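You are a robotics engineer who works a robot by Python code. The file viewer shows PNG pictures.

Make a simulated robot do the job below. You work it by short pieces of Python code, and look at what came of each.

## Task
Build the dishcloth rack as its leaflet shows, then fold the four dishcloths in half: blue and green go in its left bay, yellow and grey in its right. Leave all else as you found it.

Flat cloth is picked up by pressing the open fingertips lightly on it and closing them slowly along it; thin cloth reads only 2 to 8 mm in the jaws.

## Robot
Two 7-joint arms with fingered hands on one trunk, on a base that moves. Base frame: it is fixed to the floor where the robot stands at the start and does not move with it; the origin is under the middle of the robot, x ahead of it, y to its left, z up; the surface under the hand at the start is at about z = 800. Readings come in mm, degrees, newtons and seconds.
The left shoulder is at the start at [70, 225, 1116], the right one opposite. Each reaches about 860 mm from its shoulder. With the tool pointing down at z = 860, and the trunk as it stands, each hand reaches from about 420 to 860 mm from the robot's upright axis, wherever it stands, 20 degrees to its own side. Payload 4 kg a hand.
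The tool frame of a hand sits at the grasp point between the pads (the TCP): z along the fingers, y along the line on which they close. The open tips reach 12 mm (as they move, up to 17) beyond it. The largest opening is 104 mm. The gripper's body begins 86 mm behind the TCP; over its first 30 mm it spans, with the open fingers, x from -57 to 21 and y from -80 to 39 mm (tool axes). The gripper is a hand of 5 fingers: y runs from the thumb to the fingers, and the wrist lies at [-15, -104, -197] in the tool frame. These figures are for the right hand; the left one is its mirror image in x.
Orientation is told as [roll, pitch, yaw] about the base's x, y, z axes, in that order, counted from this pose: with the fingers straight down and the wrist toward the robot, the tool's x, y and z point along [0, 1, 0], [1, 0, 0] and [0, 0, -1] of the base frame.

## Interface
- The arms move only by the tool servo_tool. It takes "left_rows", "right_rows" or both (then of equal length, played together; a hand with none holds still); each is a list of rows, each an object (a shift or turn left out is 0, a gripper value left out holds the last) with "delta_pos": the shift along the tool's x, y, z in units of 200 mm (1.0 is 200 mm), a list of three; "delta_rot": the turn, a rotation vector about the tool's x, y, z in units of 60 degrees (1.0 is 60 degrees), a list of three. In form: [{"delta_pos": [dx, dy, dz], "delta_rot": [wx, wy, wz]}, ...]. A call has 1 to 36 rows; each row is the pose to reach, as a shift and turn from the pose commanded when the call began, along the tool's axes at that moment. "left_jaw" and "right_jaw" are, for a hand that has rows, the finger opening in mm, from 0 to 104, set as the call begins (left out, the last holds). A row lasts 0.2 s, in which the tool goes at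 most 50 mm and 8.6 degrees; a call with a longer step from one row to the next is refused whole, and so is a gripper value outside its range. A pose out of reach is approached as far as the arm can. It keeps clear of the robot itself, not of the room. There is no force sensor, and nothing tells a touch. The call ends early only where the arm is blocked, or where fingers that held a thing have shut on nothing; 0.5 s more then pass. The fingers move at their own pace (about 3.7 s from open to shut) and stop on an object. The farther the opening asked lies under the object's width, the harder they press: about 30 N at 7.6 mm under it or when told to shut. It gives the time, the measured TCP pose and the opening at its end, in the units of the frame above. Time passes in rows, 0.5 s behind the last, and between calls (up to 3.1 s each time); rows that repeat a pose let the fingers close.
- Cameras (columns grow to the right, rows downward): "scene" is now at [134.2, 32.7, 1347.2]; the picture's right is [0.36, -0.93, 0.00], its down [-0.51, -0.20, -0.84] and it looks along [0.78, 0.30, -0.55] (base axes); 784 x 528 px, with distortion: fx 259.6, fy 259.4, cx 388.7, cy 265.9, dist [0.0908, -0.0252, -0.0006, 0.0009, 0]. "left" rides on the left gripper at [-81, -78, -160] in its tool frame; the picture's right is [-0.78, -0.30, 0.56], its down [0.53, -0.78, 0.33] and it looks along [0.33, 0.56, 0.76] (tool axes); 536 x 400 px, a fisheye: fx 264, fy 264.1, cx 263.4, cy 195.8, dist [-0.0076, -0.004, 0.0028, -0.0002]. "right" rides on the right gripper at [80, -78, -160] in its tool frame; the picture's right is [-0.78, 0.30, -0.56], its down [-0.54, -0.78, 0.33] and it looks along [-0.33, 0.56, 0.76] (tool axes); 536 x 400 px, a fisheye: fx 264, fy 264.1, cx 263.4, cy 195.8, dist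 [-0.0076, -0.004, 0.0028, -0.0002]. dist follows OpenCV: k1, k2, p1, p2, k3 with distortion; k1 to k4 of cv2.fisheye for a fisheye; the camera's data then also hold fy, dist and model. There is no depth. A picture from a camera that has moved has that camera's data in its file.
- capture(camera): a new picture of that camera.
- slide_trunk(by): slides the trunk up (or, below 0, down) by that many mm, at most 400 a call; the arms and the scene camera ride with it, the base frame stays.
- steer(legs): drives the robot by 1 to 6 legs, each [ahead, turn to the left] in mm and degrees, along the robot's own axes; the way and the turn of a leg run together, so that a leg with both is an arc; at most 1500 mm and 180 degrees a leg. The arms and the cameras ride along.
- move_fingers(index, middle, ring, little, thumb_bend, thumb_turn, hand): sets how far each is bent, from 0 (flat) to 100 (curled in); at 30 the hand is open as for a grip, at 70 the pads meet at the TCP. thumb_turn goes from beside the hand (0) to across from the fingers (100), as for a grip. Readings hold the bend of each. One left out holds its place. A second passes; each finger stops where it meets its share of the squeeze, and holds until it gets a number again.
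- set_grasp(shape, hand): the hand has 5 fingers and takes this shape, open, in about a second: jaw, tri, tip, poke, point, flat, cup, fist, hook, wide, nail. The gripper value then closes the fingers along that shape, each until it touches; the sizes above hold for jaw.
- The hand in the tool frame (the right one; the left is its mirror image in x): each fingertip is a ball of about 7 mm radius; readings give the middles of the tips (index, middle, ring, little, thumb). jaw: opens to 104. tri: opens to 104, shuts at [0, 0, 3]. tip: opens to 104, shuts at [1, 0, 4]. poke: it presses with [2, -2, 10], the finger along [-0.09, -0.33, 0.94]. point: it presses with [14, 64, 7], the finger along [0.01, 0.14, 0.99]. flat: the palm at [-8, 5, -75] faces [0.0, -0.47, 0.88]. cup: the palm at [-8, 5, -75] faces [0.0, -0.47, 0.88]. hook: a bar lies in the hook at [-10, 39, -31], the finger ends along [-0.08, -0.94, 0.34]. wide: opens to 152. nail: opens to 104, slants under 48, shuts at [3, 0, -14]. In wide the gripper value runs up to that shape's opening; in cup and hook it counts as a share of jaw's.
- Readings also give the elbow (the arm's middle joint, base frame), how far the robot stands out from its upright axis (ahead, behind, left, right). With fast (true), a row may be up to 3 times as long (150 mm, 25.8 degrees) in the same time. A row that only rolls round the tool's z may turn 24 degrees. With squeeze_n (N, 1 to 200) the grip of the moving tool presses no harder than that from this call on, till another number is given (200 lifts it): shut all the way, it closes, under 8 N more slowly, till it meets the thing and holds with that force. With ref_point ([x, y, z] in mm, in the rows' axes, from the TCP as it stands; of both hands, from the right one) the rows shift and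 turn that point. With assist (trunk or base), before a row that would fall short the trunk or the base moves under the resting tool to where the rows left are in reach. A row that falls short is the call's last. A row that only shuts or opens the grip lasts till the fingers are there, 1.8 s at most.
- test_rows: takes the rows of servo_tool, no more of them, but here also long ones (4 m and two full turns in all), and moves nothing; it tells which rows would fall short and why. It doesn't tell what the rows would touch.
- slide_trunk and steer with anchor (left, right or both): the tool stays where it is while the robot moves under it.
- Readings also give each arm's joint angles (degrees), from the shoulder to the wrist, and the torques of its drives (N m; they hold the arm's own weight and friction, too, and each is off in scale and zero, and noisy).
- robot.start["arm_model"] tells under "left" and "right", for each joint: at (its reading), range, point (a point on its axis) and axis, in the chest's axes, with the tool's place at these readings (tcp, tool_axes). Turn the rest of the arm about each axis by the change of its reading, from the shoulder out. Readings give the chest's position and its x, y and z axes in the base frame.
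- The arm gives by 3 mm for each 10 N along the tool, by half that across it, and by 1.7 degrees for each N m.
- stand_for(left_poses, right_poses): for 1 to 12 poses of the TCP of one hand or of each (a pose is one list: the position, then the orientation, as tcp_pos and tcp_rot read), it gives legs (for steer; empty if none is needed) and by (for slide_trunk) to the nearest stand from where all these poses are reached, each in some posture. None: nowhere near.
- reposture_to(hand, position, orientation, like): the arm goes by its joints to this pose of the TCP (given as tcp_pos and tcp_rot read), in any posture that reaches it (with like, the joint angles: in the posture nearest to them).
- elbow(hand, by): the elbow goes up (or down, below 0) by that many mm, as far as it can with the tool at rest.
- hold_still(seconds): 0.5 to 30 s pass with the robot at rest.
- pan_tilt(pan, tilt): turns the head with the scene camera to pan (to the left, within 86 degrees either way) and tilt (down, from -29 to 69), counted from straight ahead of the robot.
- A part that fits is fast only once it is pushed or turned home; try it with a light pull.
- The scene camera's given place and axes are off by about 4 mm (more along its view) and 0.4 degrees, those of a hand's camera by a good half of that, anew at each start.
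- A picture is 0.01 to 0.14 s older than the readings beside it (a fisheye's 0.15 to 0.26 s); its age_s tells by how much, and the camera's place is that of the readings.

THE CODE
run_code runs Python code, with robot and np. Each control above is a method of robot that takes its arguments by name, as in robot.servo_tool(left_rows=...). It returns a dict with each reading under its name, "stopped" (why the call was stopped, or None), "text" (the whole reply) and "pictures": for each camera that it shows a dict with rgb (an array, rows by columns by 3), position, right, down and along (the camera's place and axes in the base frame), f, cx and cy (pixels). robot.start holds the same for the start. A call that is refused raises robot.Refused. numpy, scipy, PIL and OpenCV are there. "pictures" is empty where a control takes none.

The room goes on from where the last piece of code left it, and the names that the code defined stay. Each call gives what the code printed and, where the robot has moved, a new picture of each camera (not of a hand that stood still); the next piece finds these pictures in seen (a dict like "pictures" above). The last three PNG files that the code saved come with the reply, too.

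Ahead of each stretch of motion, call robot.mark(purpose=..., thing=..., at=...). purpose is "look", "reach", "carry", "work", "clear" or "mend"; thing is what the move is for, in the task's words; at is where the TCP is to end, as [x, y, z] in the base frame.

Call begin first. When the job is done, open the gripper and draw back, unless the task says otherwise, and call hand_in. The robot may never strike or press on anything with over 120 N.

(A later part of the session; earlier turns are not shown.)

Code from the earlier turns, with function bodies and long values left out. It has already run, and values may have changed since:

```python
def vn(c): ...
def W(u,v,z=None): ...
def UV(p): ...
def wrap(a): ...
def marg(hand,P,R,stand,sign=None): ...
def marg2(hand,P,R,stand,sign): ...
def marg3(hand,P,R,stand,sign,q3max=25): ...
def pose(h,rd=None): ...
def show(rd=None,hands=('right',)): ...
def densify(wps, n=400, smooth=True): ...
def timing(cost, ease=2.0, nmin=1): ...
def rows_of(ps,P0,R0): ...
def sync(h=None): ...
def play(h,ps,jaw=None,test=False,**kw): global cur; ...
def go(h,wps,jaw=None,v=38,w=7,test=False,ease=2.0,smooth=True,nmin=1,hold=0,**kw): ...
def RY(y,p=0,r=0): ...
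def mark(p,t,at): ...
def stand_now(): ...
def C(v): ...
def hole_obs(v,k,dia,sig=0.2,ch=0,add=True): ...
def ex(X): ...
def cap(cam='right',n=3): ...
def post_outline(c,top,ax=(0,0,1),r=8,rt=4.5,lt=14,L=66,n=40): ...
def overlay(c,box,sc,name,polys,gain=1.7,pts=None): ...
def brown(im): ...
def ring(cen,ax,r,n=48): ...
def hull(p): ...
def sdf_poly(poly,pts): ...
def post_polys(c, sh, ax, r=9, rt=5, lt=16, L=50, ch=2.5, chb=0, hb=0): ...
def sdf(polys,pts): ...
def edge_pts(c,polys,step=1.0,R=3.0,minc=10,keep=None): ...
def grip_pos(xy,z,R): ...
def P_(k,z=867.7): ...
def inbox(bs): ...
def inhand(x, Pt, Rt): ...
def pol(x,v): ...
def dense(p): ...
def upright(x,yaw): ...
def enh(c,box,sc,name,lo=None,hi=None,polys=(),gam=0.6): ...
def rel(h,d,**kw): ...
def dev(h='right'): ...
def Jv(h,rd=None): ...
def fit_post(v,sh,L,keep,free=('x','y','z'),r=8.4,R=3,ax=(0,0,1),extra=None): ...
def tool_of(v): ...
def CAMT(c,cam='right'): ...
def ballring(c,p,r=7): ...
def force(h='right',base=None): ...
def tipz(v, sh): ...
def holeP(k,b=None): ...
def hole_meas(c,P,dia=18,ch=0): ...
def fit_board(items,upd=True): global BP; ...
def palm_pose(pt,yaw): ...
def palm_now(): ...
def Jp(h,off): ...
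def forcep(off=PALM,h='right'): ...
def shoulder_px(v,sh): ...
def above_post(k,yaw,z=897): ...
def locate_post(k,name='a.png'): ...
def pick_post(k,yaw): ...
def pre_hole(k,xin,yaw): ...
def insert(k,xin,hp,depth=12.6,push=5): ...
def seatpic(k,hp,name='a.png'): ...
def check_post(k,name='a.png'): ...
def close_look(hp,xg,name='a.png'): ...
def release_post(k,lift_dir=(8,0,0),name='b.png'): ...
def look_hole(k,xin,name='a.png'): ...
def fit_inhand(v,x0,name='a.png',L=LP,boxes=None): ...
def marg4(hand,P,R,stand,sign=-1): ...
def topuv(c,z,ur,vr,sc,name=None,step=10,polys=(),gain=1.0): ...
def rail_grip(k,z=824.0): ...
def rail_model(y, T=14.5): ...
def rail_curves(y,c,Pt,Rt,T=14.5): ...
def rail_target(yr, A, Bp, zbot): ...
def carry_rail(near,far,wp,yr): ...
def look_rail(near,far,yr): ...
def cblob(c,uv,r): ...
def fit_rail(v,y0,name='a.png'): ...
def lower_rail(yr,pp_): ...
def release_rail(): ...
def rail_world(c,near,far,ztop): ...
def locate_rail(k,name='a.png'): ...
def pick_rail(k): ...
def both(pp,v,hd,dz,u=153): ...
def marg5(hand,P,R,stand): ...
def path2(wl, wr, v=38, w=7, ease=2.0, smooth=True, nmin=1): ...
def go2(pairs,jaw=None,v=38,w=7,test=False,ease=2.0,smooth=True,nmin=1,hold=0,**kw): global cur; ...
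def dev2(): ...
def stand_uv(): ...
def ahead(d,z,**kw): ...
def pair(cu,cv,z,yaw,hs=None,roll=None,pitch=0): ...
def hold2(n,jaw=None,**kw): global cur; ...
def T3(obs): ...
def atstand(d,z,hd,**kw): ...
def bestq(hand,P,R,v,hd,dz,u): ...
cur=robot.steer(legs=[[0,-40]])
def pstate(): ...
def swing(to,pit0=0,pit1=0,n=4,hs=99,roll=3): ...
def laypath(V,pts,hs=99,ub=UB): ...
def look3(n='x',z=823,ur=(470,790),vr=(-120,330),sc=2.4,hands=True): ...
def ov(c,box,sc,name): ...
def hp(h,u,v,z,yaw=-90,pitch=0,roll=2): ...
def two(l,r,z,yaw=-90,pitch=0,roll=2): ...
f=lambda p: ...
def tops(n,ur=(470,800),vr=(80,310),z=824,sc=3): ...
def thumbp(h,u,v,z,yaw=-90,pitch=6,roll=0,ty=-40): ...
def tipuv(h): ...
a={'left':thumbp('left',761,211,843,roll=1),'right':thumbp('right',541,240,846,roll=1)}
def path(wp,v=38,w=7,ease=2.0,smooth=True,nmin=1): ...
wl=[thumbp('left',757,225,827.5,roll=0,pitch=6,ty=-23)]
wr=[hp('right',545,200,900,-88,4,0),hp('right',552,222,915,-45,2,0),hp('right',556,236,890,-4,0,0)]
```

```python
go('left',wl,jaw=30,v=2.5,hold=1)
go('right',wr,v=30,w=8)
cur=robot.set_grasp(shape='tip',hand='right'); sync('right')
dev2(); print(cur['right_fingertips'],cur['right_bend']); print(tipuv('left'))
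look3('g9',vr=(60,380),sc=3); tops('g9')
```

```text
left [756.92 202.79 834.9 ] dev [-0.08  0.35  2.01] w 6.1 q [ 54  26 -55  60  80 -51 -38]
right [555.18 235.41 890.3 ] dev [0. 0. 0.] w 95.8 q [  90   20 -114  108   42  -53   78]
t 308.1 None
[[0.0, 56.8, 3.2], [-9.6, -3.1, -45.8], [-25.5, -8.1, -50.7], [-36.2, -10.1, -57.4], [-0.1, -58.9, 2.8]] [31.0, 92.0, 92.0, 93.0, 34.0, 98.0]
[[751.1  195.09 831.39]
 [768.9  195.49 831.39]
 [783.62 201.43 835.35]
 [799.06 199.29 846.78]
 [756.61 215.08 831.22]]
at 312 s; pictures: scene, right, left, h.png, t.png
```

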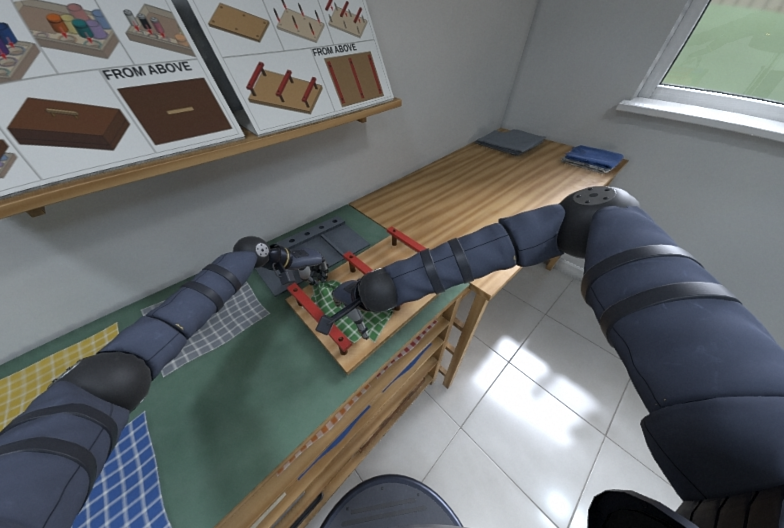

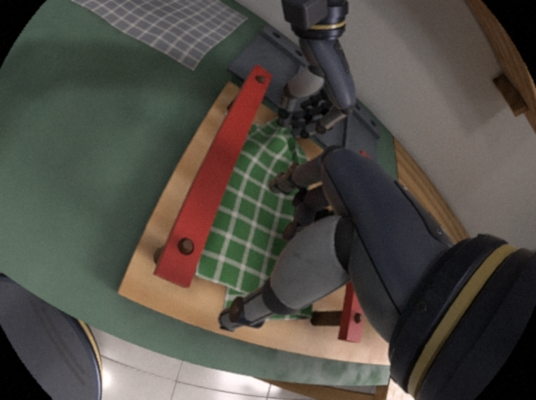

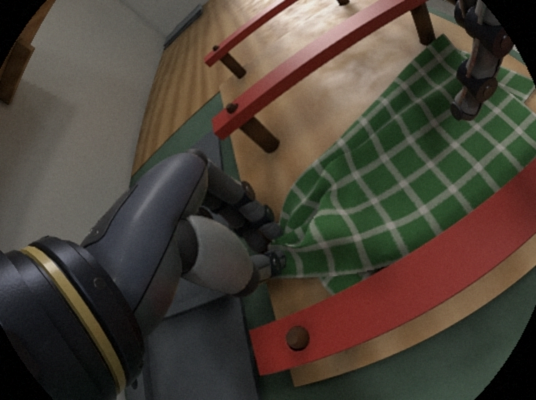

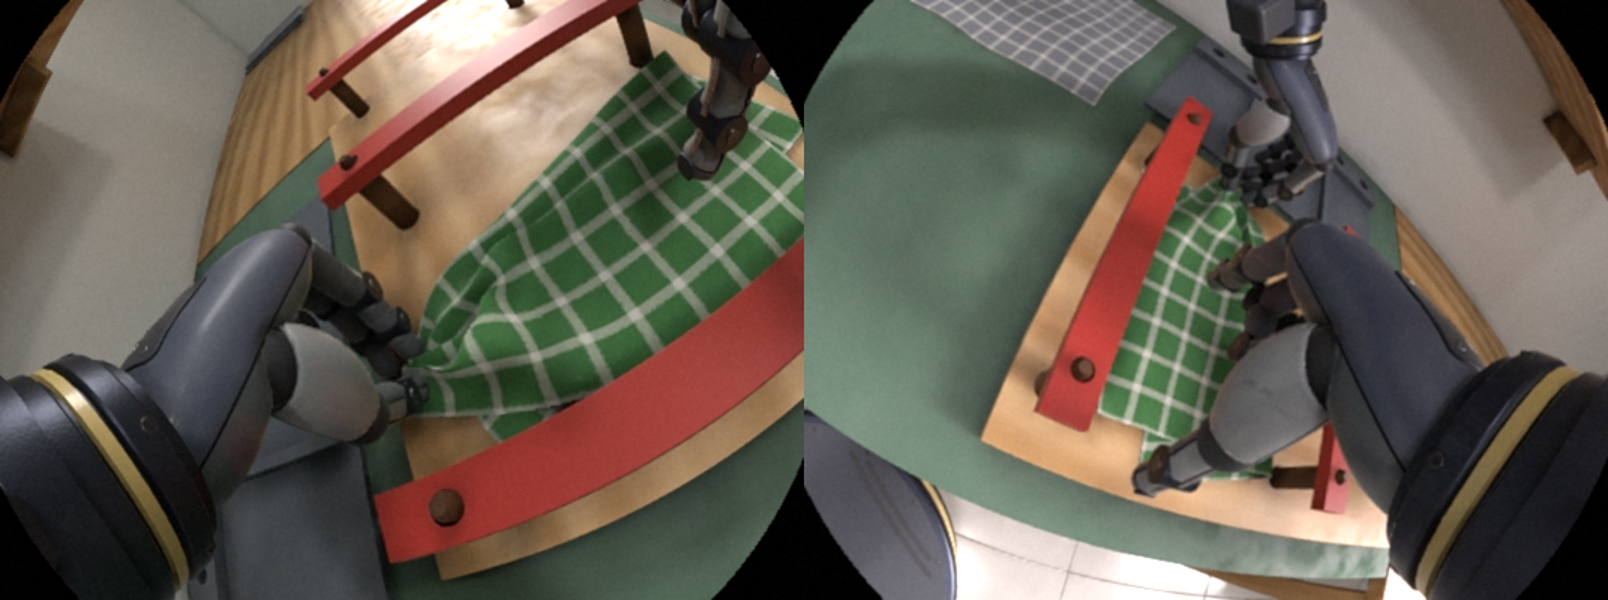

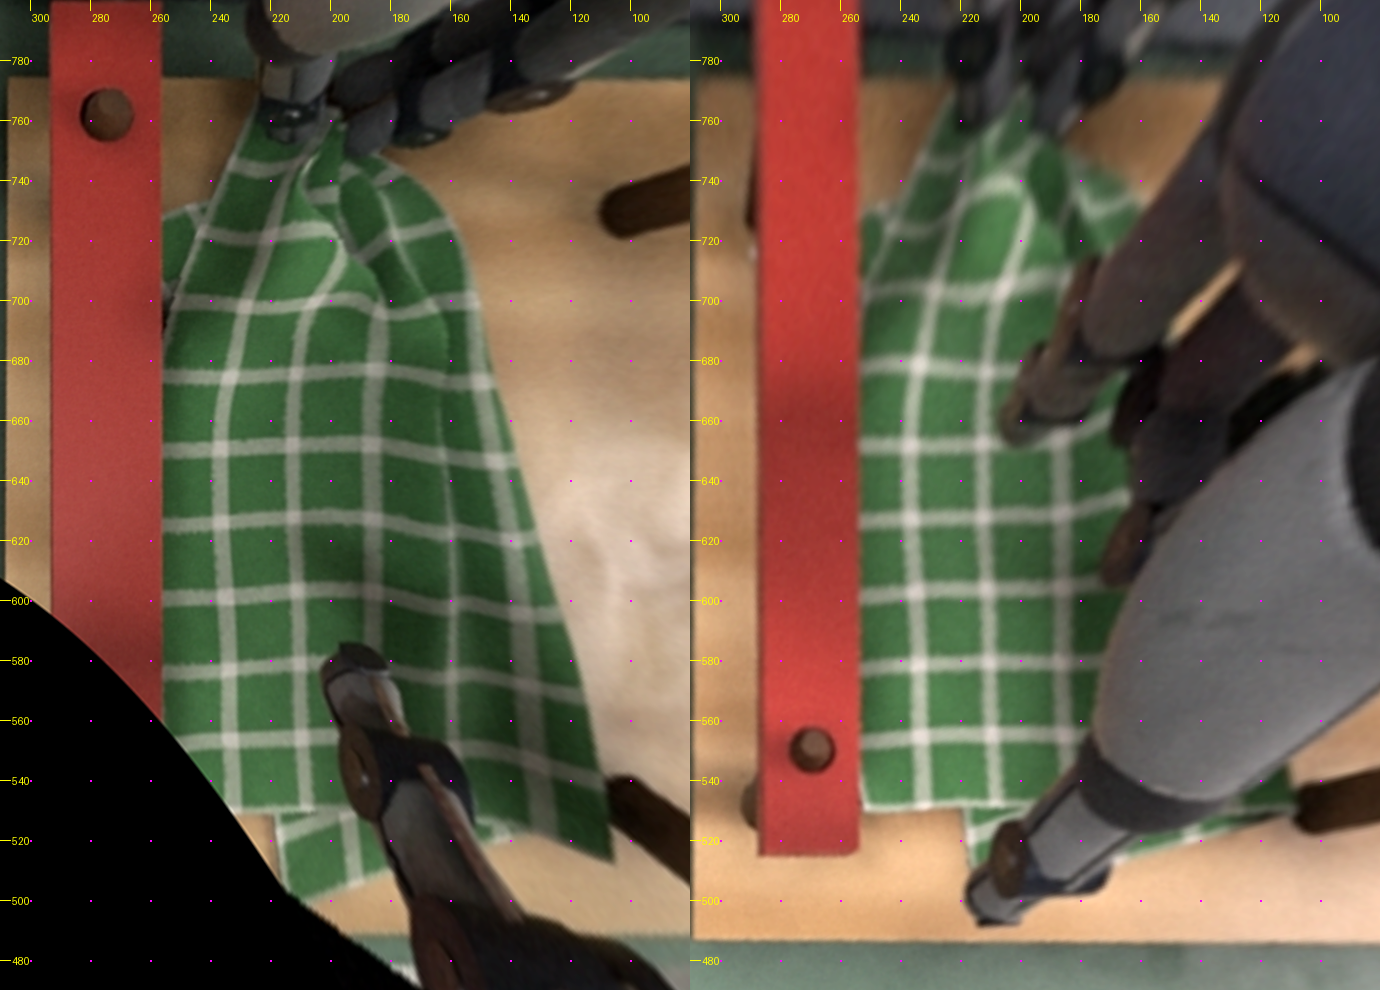

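```python
mark('mend','green dishcloth',W(757,190,833))
go('left',[hp('left',757,190,832.0,-90,1,-2)],jaw=68,v=1.6,hold=3)
print(cur['left_grip_width'],tipuv('left'))
go('left',[hp('left',757,196,856,-90,1.5,-2)],v=12,hold=2)
dev2()
look3('g10',vr=(60,380),sc=3); tops('g10')
```

```text
69.1 [[750.16 147.91 830.05]
 [767.31 148.61 831.6 ]
 [782.75 148.14 836.1 ]
 [798.47 147.09 848.93]
 [756.86 231.21 830.04]]
left [756.79 196.59 856.  ] dev [-0.21  0.59 -0.  ] w 69.5 q [ 58  25 -58  61  74 -55 -32]
right [555.99 235.86 890.4 ] dev [0.8  0.45 0.1 ] w 96.1 q [  90   20 -114  108   42  -53   78]
t 317.6 None
at 322 s; pictures: scene, left, h.png, t.png
```

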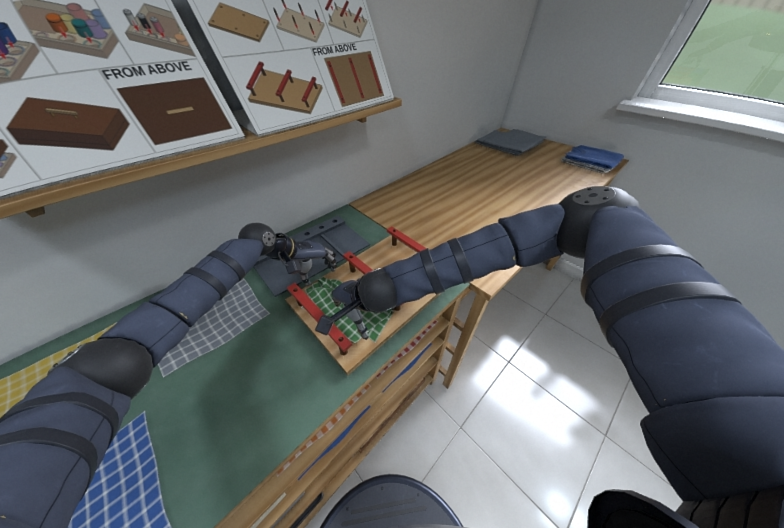

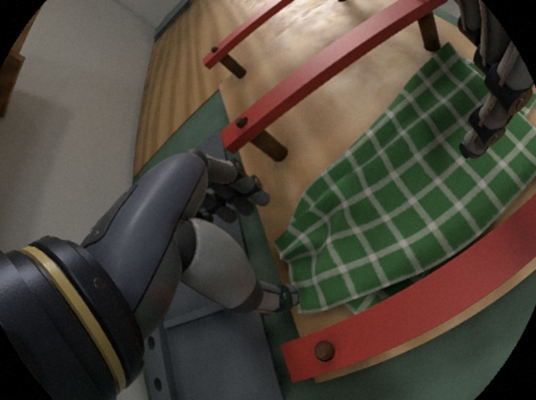

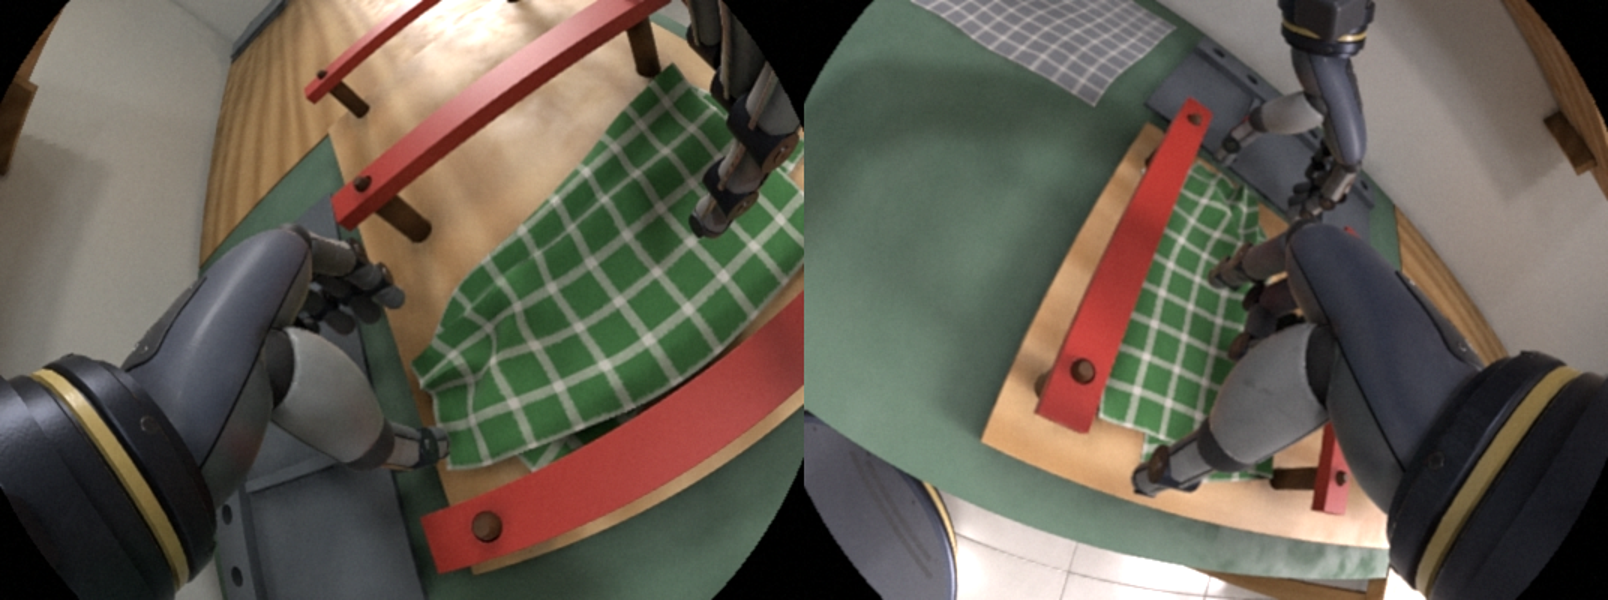

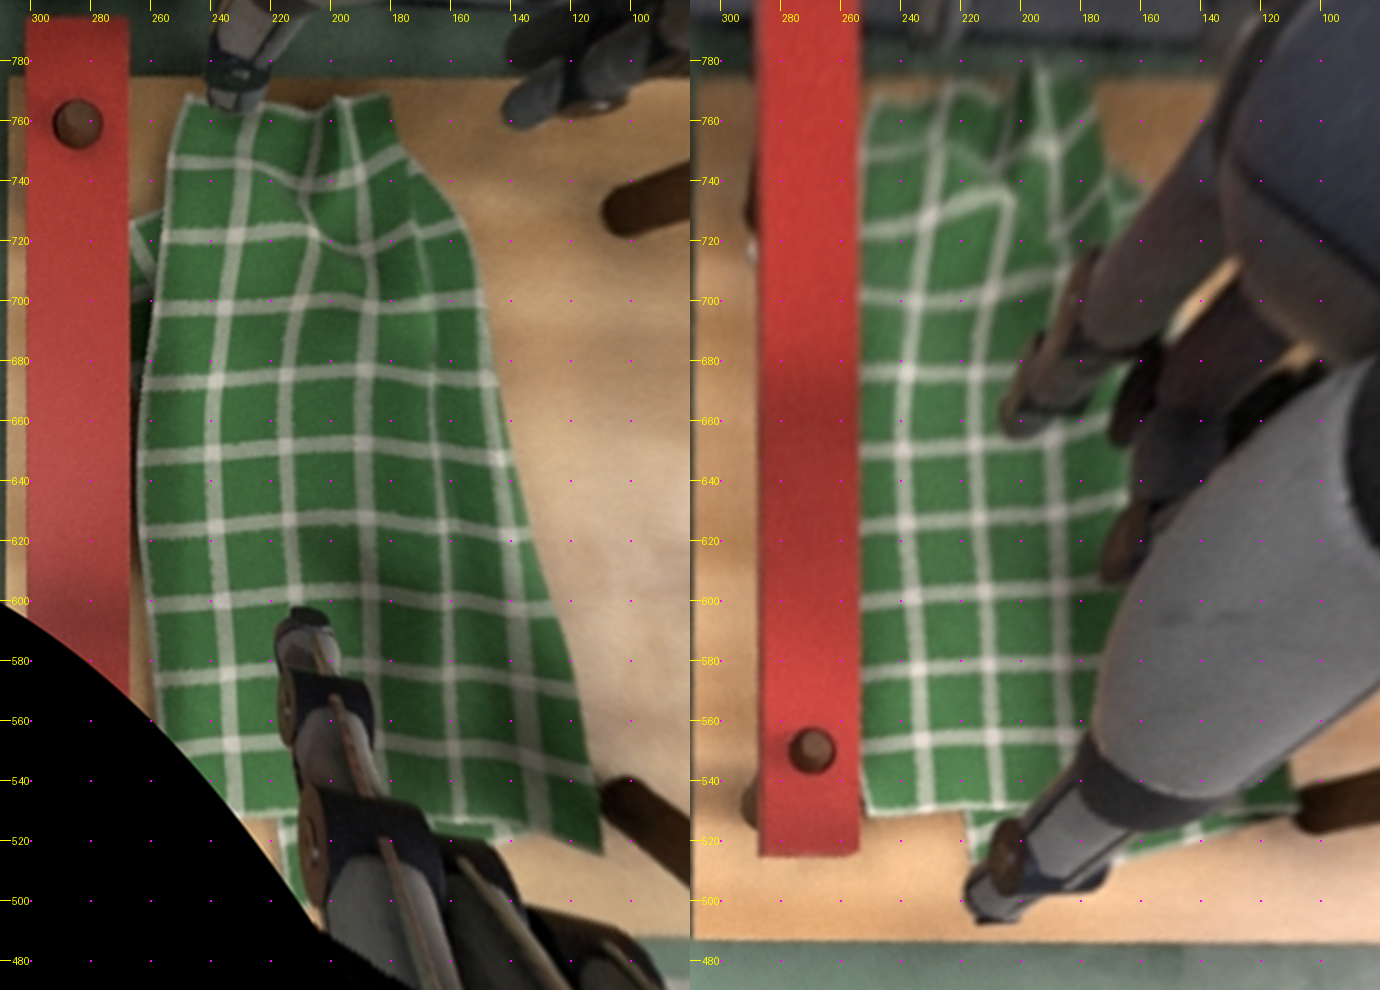

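```python
mark('mend','green dishcloth',W(557,243,831))
cur=robot.set_grasp(shape='tip',hand='left'); sync('left')
def mk(l,r): return {'left':l,'right':r}
A1=mk(hp('left',759,200,856,-92,0,0),hp('right',557,241,856,0,0,0))
A2=mk(hp('left',759,219,848,-92,0,0),hp('right',557,243,842,0,0,0))
go2([A1],jaw=26,v=5,hold=3)
go2([A2],v=8,hold=1)
dev2(); print(tipuv('left')[[0,4]],tipuv('right')[[0,4]])
look3('g11',vr=(60,380),sc=3); tops('g11')
```

```text
left [759.28 219.05 848.1 ] dev [0.28 0.05 0.1 ] w 23.4 q [ 57  26 -57  60  77 -57 -36]
right [557.22 243.47 841.5 ] dev [ 0.22  0.47 -0.5 ] w 26.3 q [  84   18 -116  103   37  -48   76]
t 327.7 None
[[758.05 199.78 844.46]
 [760.64 238.72 843.74]] [[576.6  243.9  838.23]
 [536.01 243.53 839.37]]
at 328 s; pictures: scene, right, left, h.png, t.png
```

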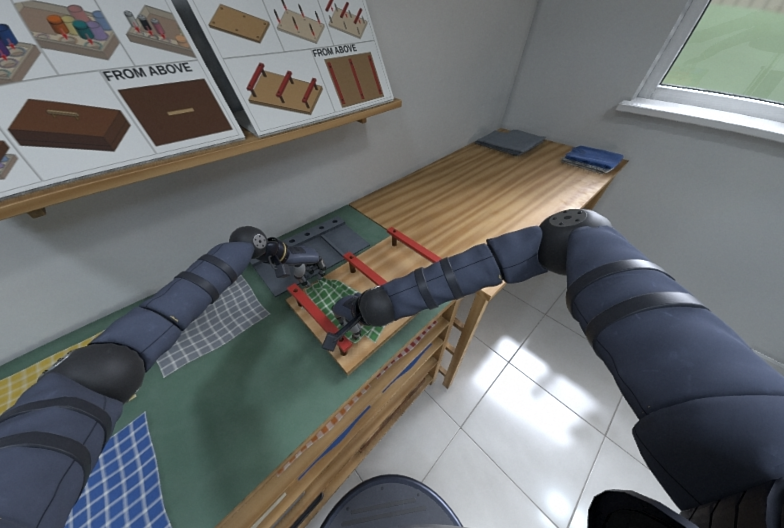

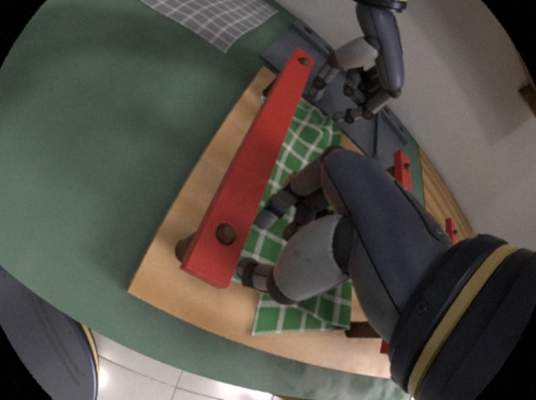

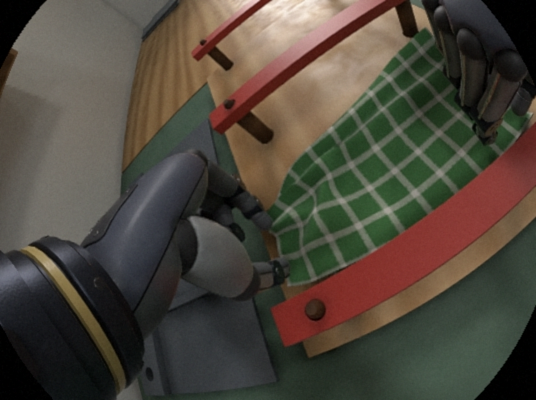

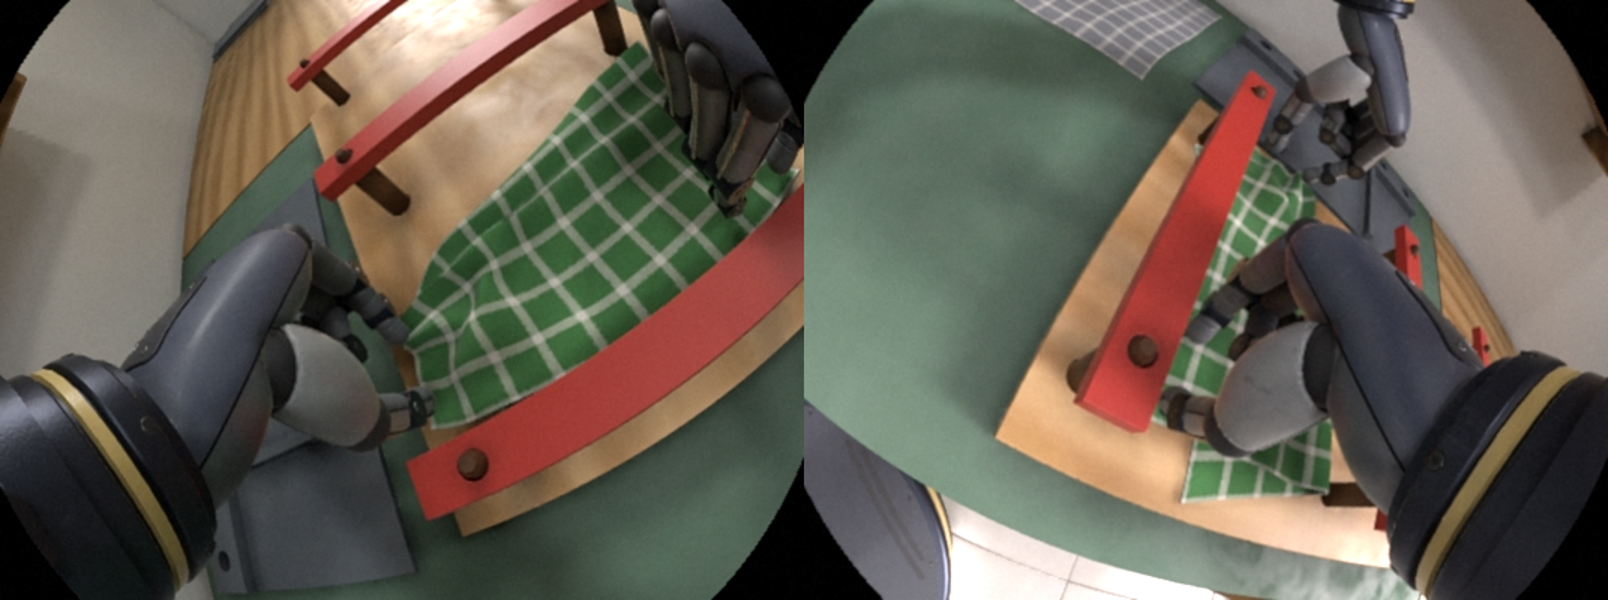

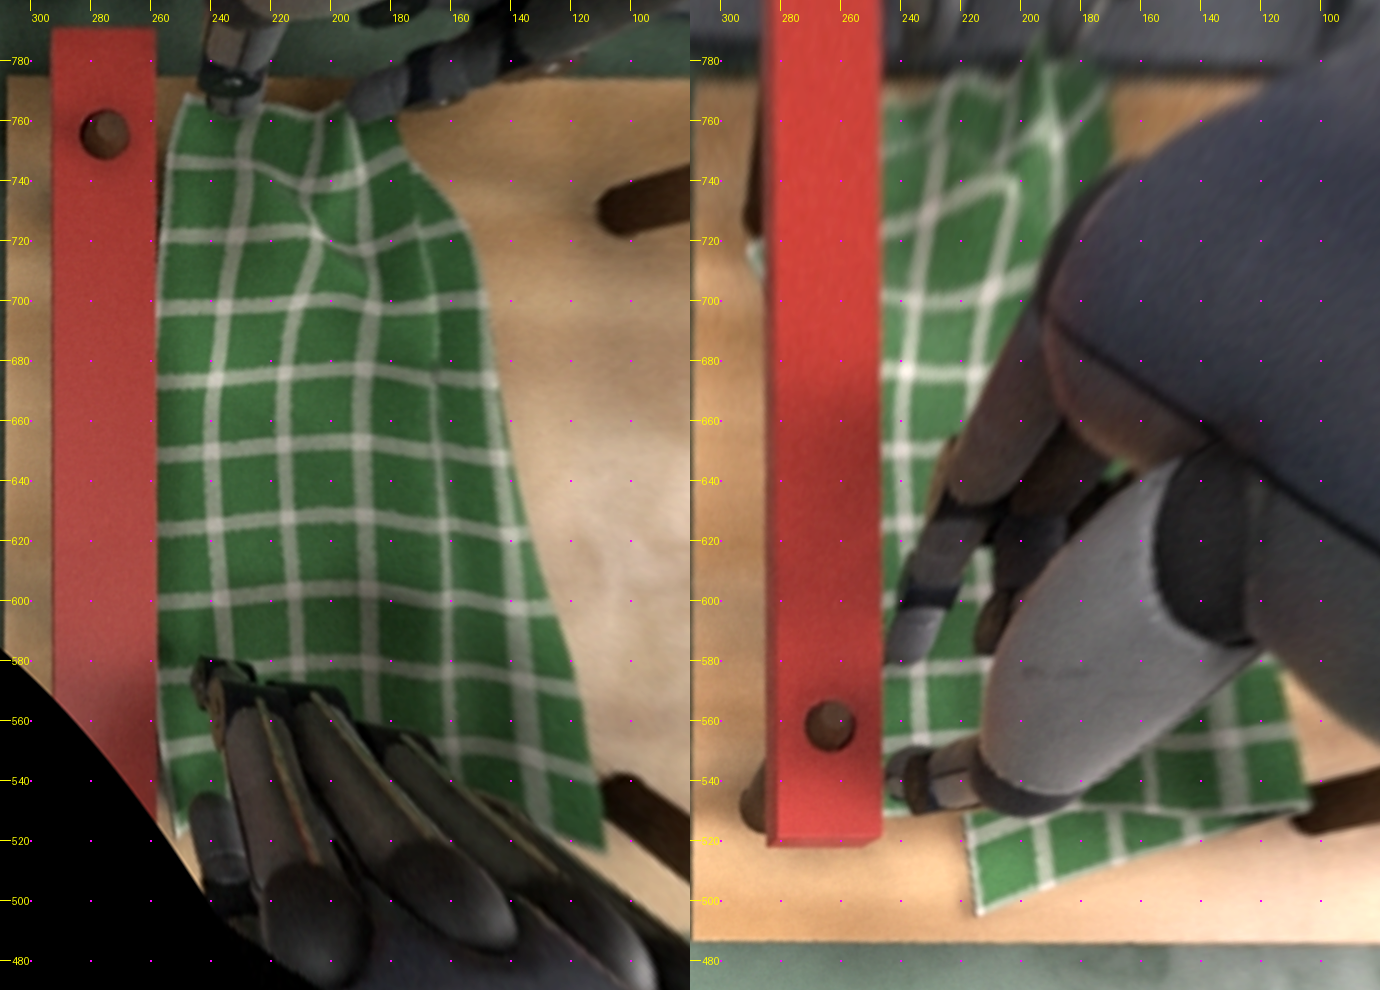

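```python
go('left',[hp('left',757,222,847,-92,0,0)],jaw=18,v=2,hold=1)
A3=mk(hp('left',757,222,830.7,-92,0,0),hp('right',557,243,830.2,0,1.5,0))
go2([A3],v=6)
dev2(); print(tipuv('left')[[0,4]],tipuv('right')[[0,4]])
hold2(7,jaw=0,squeeze_n=20)
if cur['stopped']: sync()
dev2(); print(tipuv('left')[[0,4]],tipuv('right')[[0,4]])
look3('g12',vr=(60,380),sc=3); tops('g12')
```

```text
left [756.47 220.83 835.3 ] dev [-0.53 -1.17  4.6 ] w 18.0 q [ 56  26 -57  60  77 -56 -37]
right [557.55 244.62 834.9 ] dev [0.55 1.62 4.7 ] w 25.6 q [  82   18 -116  102   34  -48   77]
t 330.6 None
[[756.29 205.81 831.88]
 [757.35 237.8  832.01]] [[577.01 245.07 832.11]
 [536.02 243.29 831.64]]
left [756.65 221.21 832.  ] dev [-0.35 -0.79  1.3 ] w 0.0 q [ 55  26 -57  59  77 -56 -38]
right [557.53 244.52 834.6 ] dev [0.53 1.52 4.4 ] w 0.0 q [  82   18 -116  102   33  -48   77]
t 334.2 None
[[753.54 230.21 832.98]
 [764.05 217.76 830.64]] [[560.52 246.55 830.27]
 [547.3  245.4  831.37]]
at 334 s; pictures: scene, right, left, h.png, t.png
```

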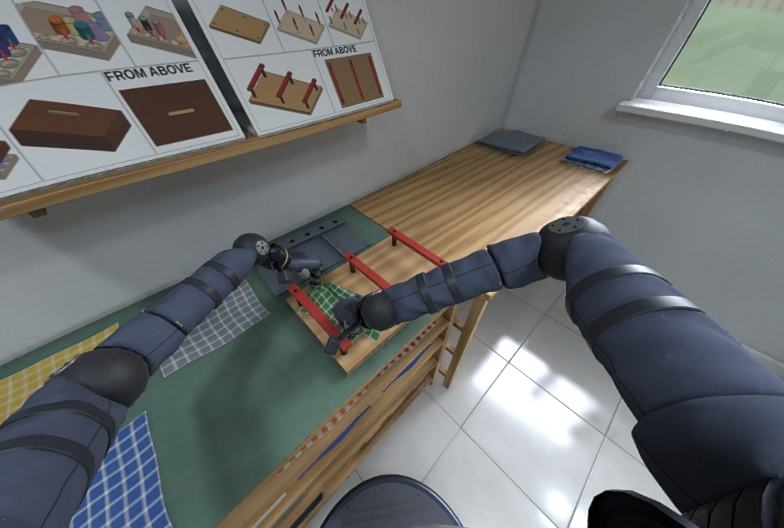

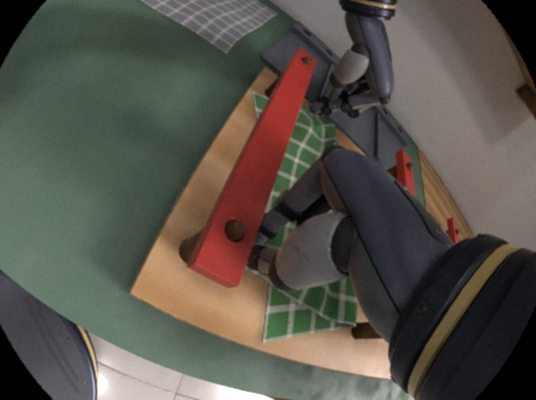

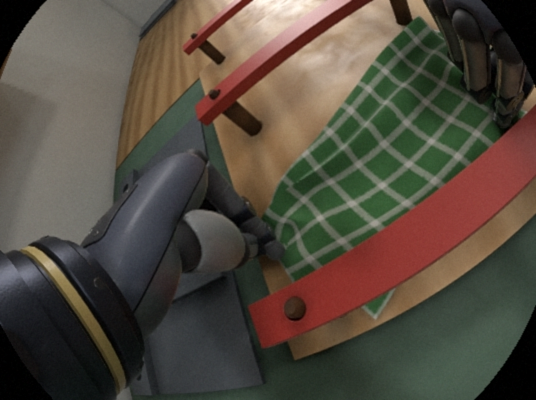

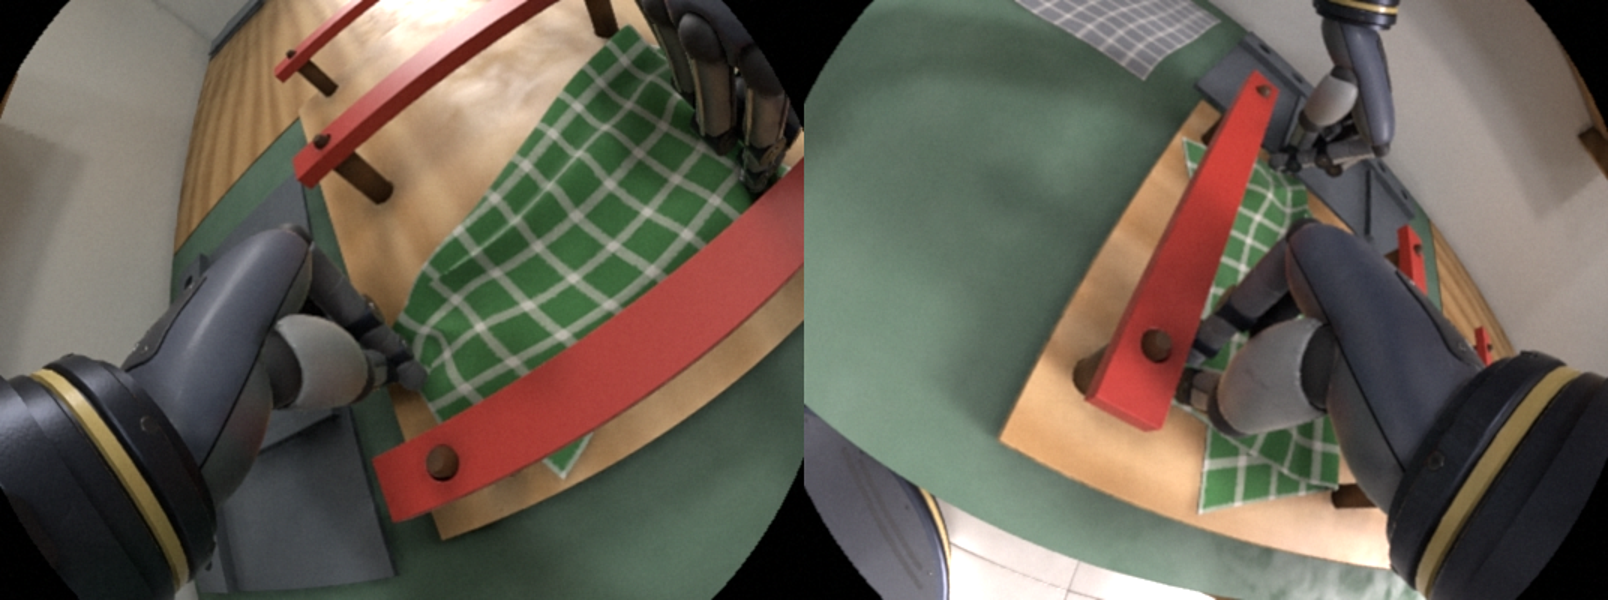

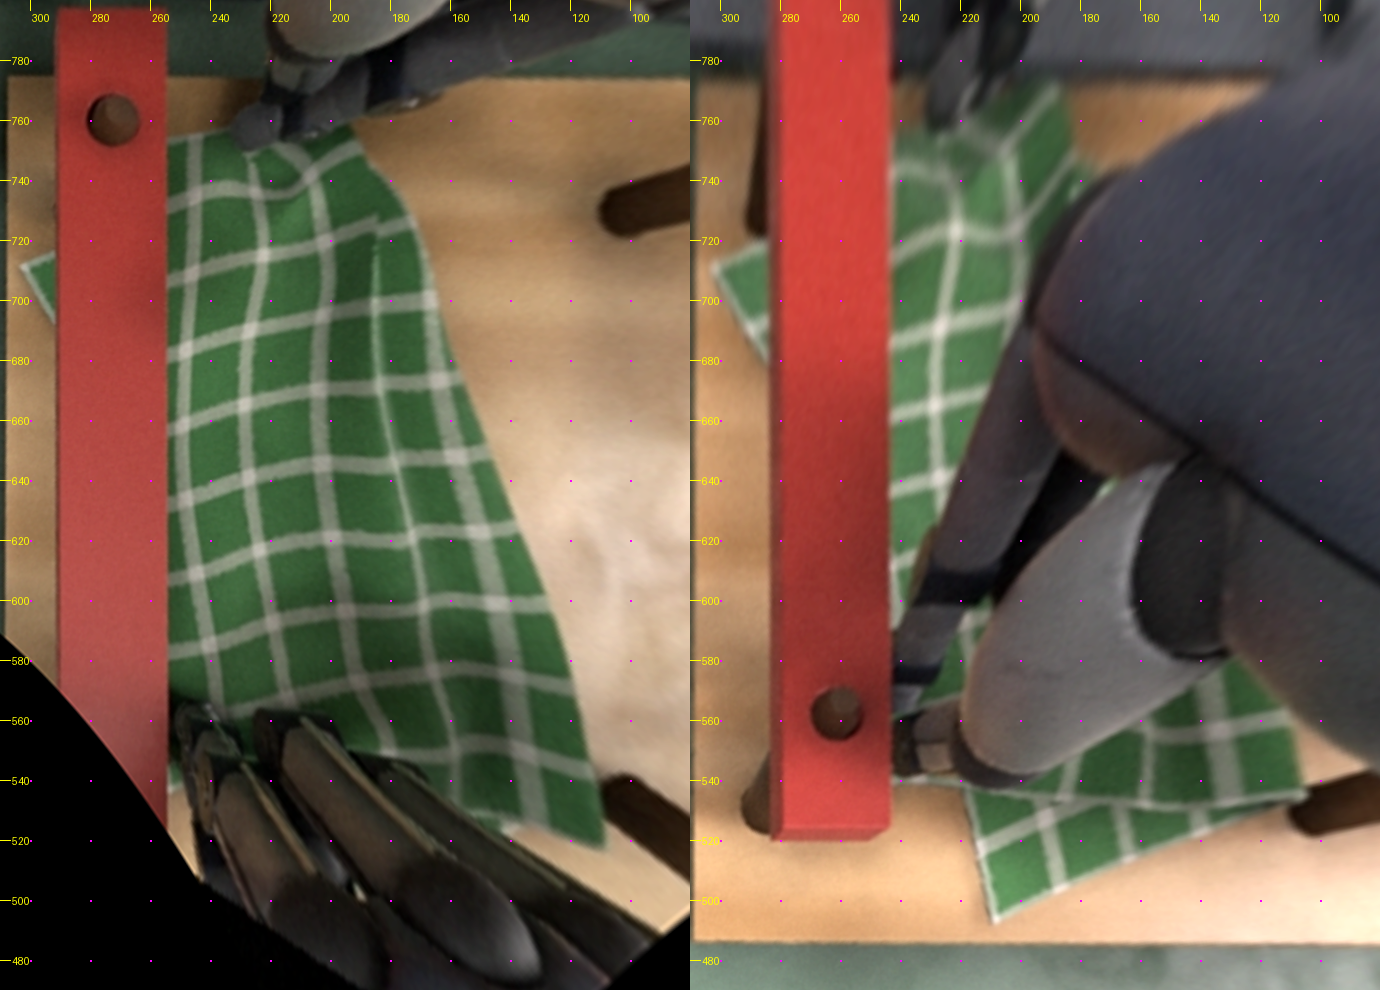

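```python
mark('mend','green dishcloth',W(757,205,856))
go('left',[hp('left',757,203,831.5,-92,-2,0)],jaw=34,v=3,hold=1)
print(cur['left_grip_width'],tipuv('left')[[0,4]])
go2([mk(hp('left',757,203,858,-92,0,0),hp('right',559,234,858,0,1.5,0))],v=8,hold=2)
dev2(); print(tipuv('left')[[0,4]],tipuv('right')[[0,4]])
look3('g13',vr=(60,380),sc=3); tops('g13')
```

```text
32.8 [[755.61 177.54 831.96]
 [757.22 226.01 832.57]]
left [756.6  201.73 857.8 ] dev [-0.4  -1.27 -0.2 ] w 36.4 q [ 59  24 -58  59  77 -58 -35]
right [559.42 234.66 858.  ] dev [ 0.42  0.66 -0.  ] w 0.0 q [  87   20 -116  105   38  -47   76]
t 338.7 None
[[755.73 178.14 854.68]
 [757.35 226.61 854.01]] [[562.4  236.67 853.66]
 [549.18 235.54 854.8 ]]
at 339 s; pictures: scene, right, left, h.png, t.png
```

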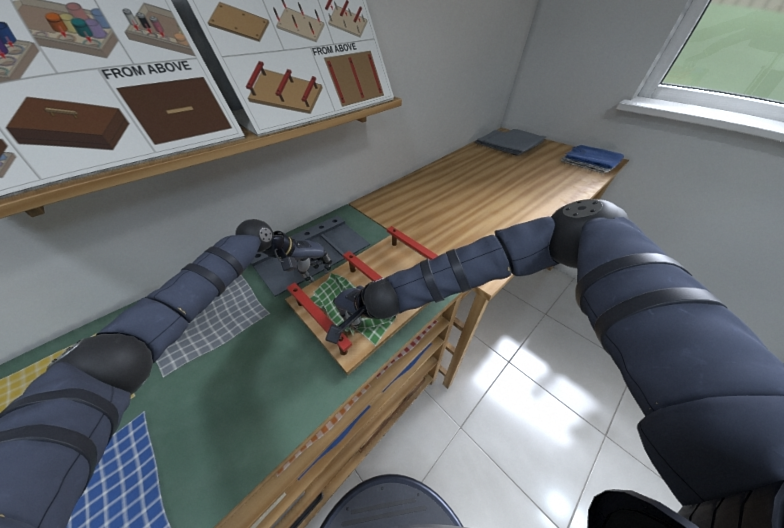

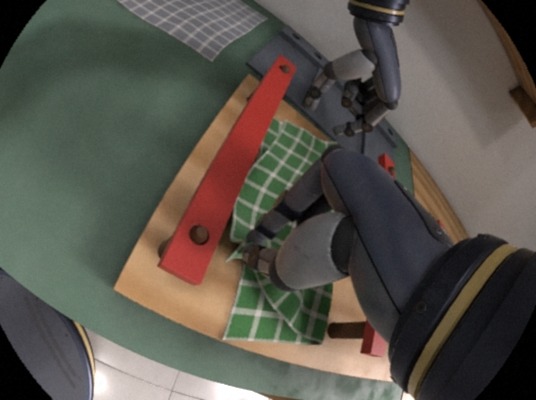

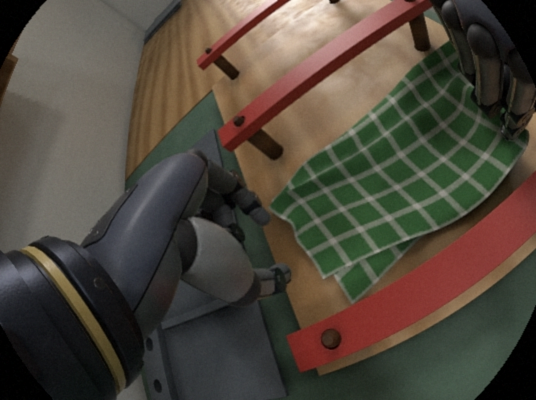

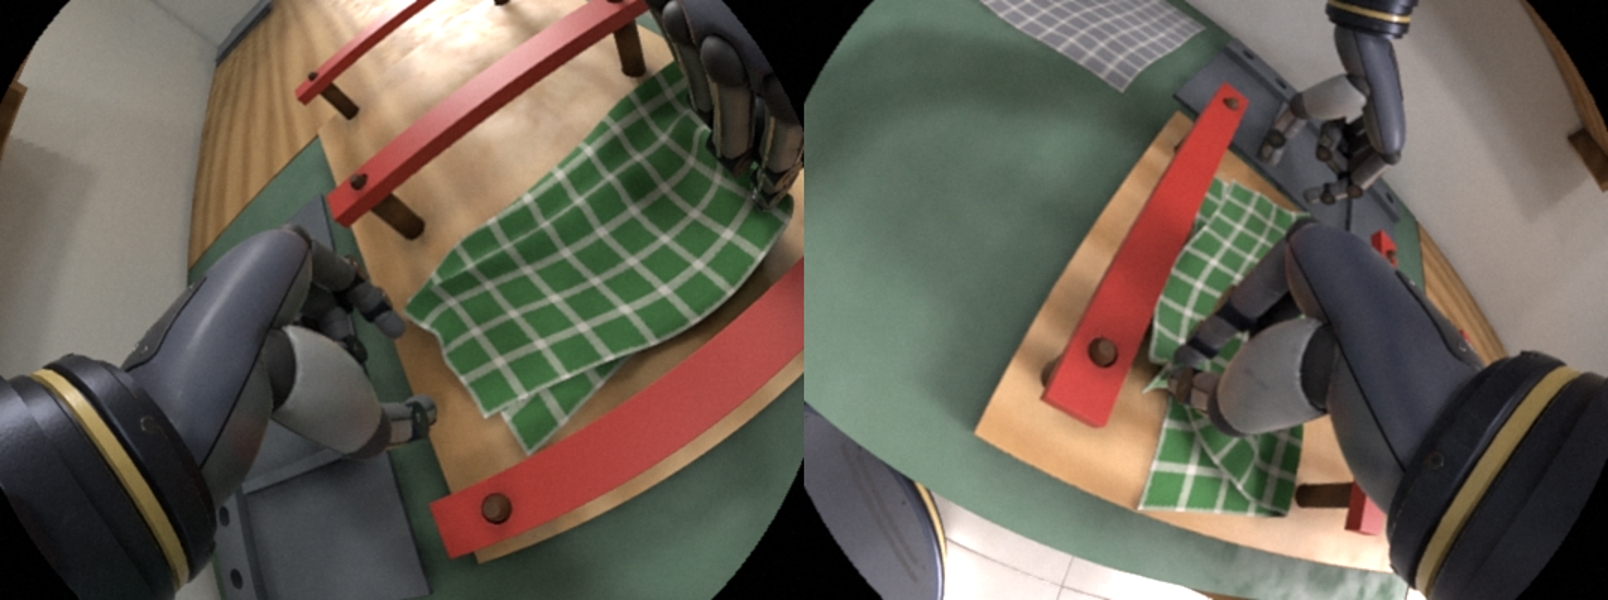

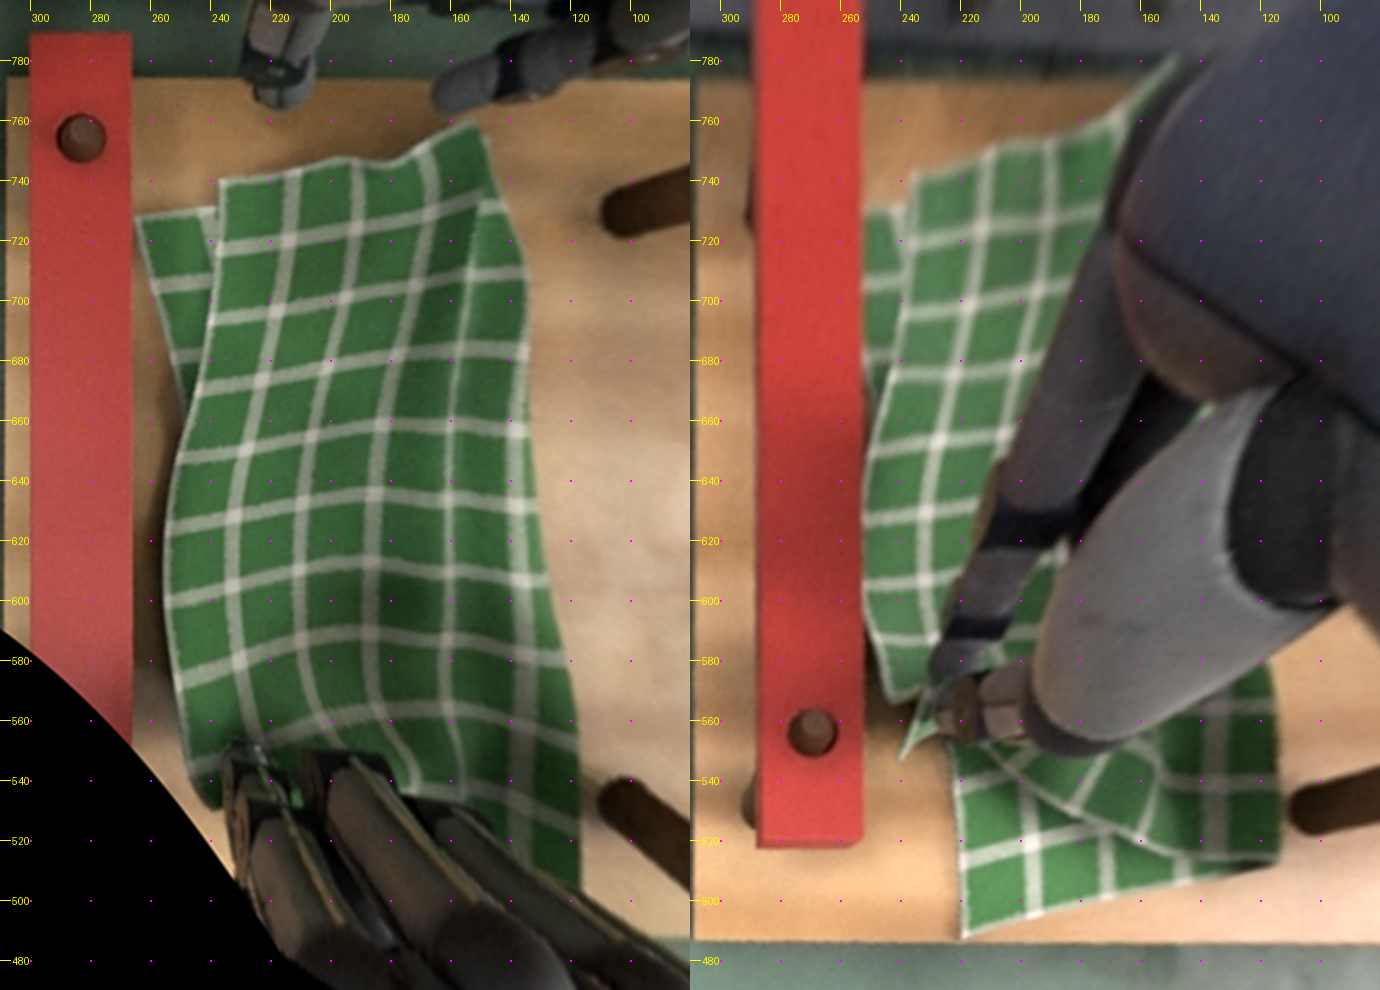

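```python
wr=[hp('right',565,228,900,0,1.5,0),hp('right',585,222,965,0,1.5,0)]
mark('mend','green dishcloth',wr[-1][0])
t=go('right',wr,test=True)
if t['text'].startswith('every'): go('right',wr,v=16,hold=2)
dev2()
look3('g14',vr=(60,380),sc=3); tops('g14')
```

```text
every row is in reach
right fingertips at the last pose, as now bent (base frame): [[534.0, 336.0, 961.0], [528.0, 324.0, 1023.0], [530.0, 308.0, 1030.0], [530.0, 295.0, 1035.0], [520.0, 331.0, 961.0]]
left [756.6  202.24 858.  ] dev [-0.4  -0.76 -0.  ] w 36.4 q [ 59  24 -58  59  77 -57 -35]
right [586.48 222.16 964.8 ] dev [ 1.48  0.16 -0.2 ] w 0.0 q [  99   20 -111  105   57  -48   66]
t 341.0 None
at 341 s; pictures: scene, right, h.png, t.png
```

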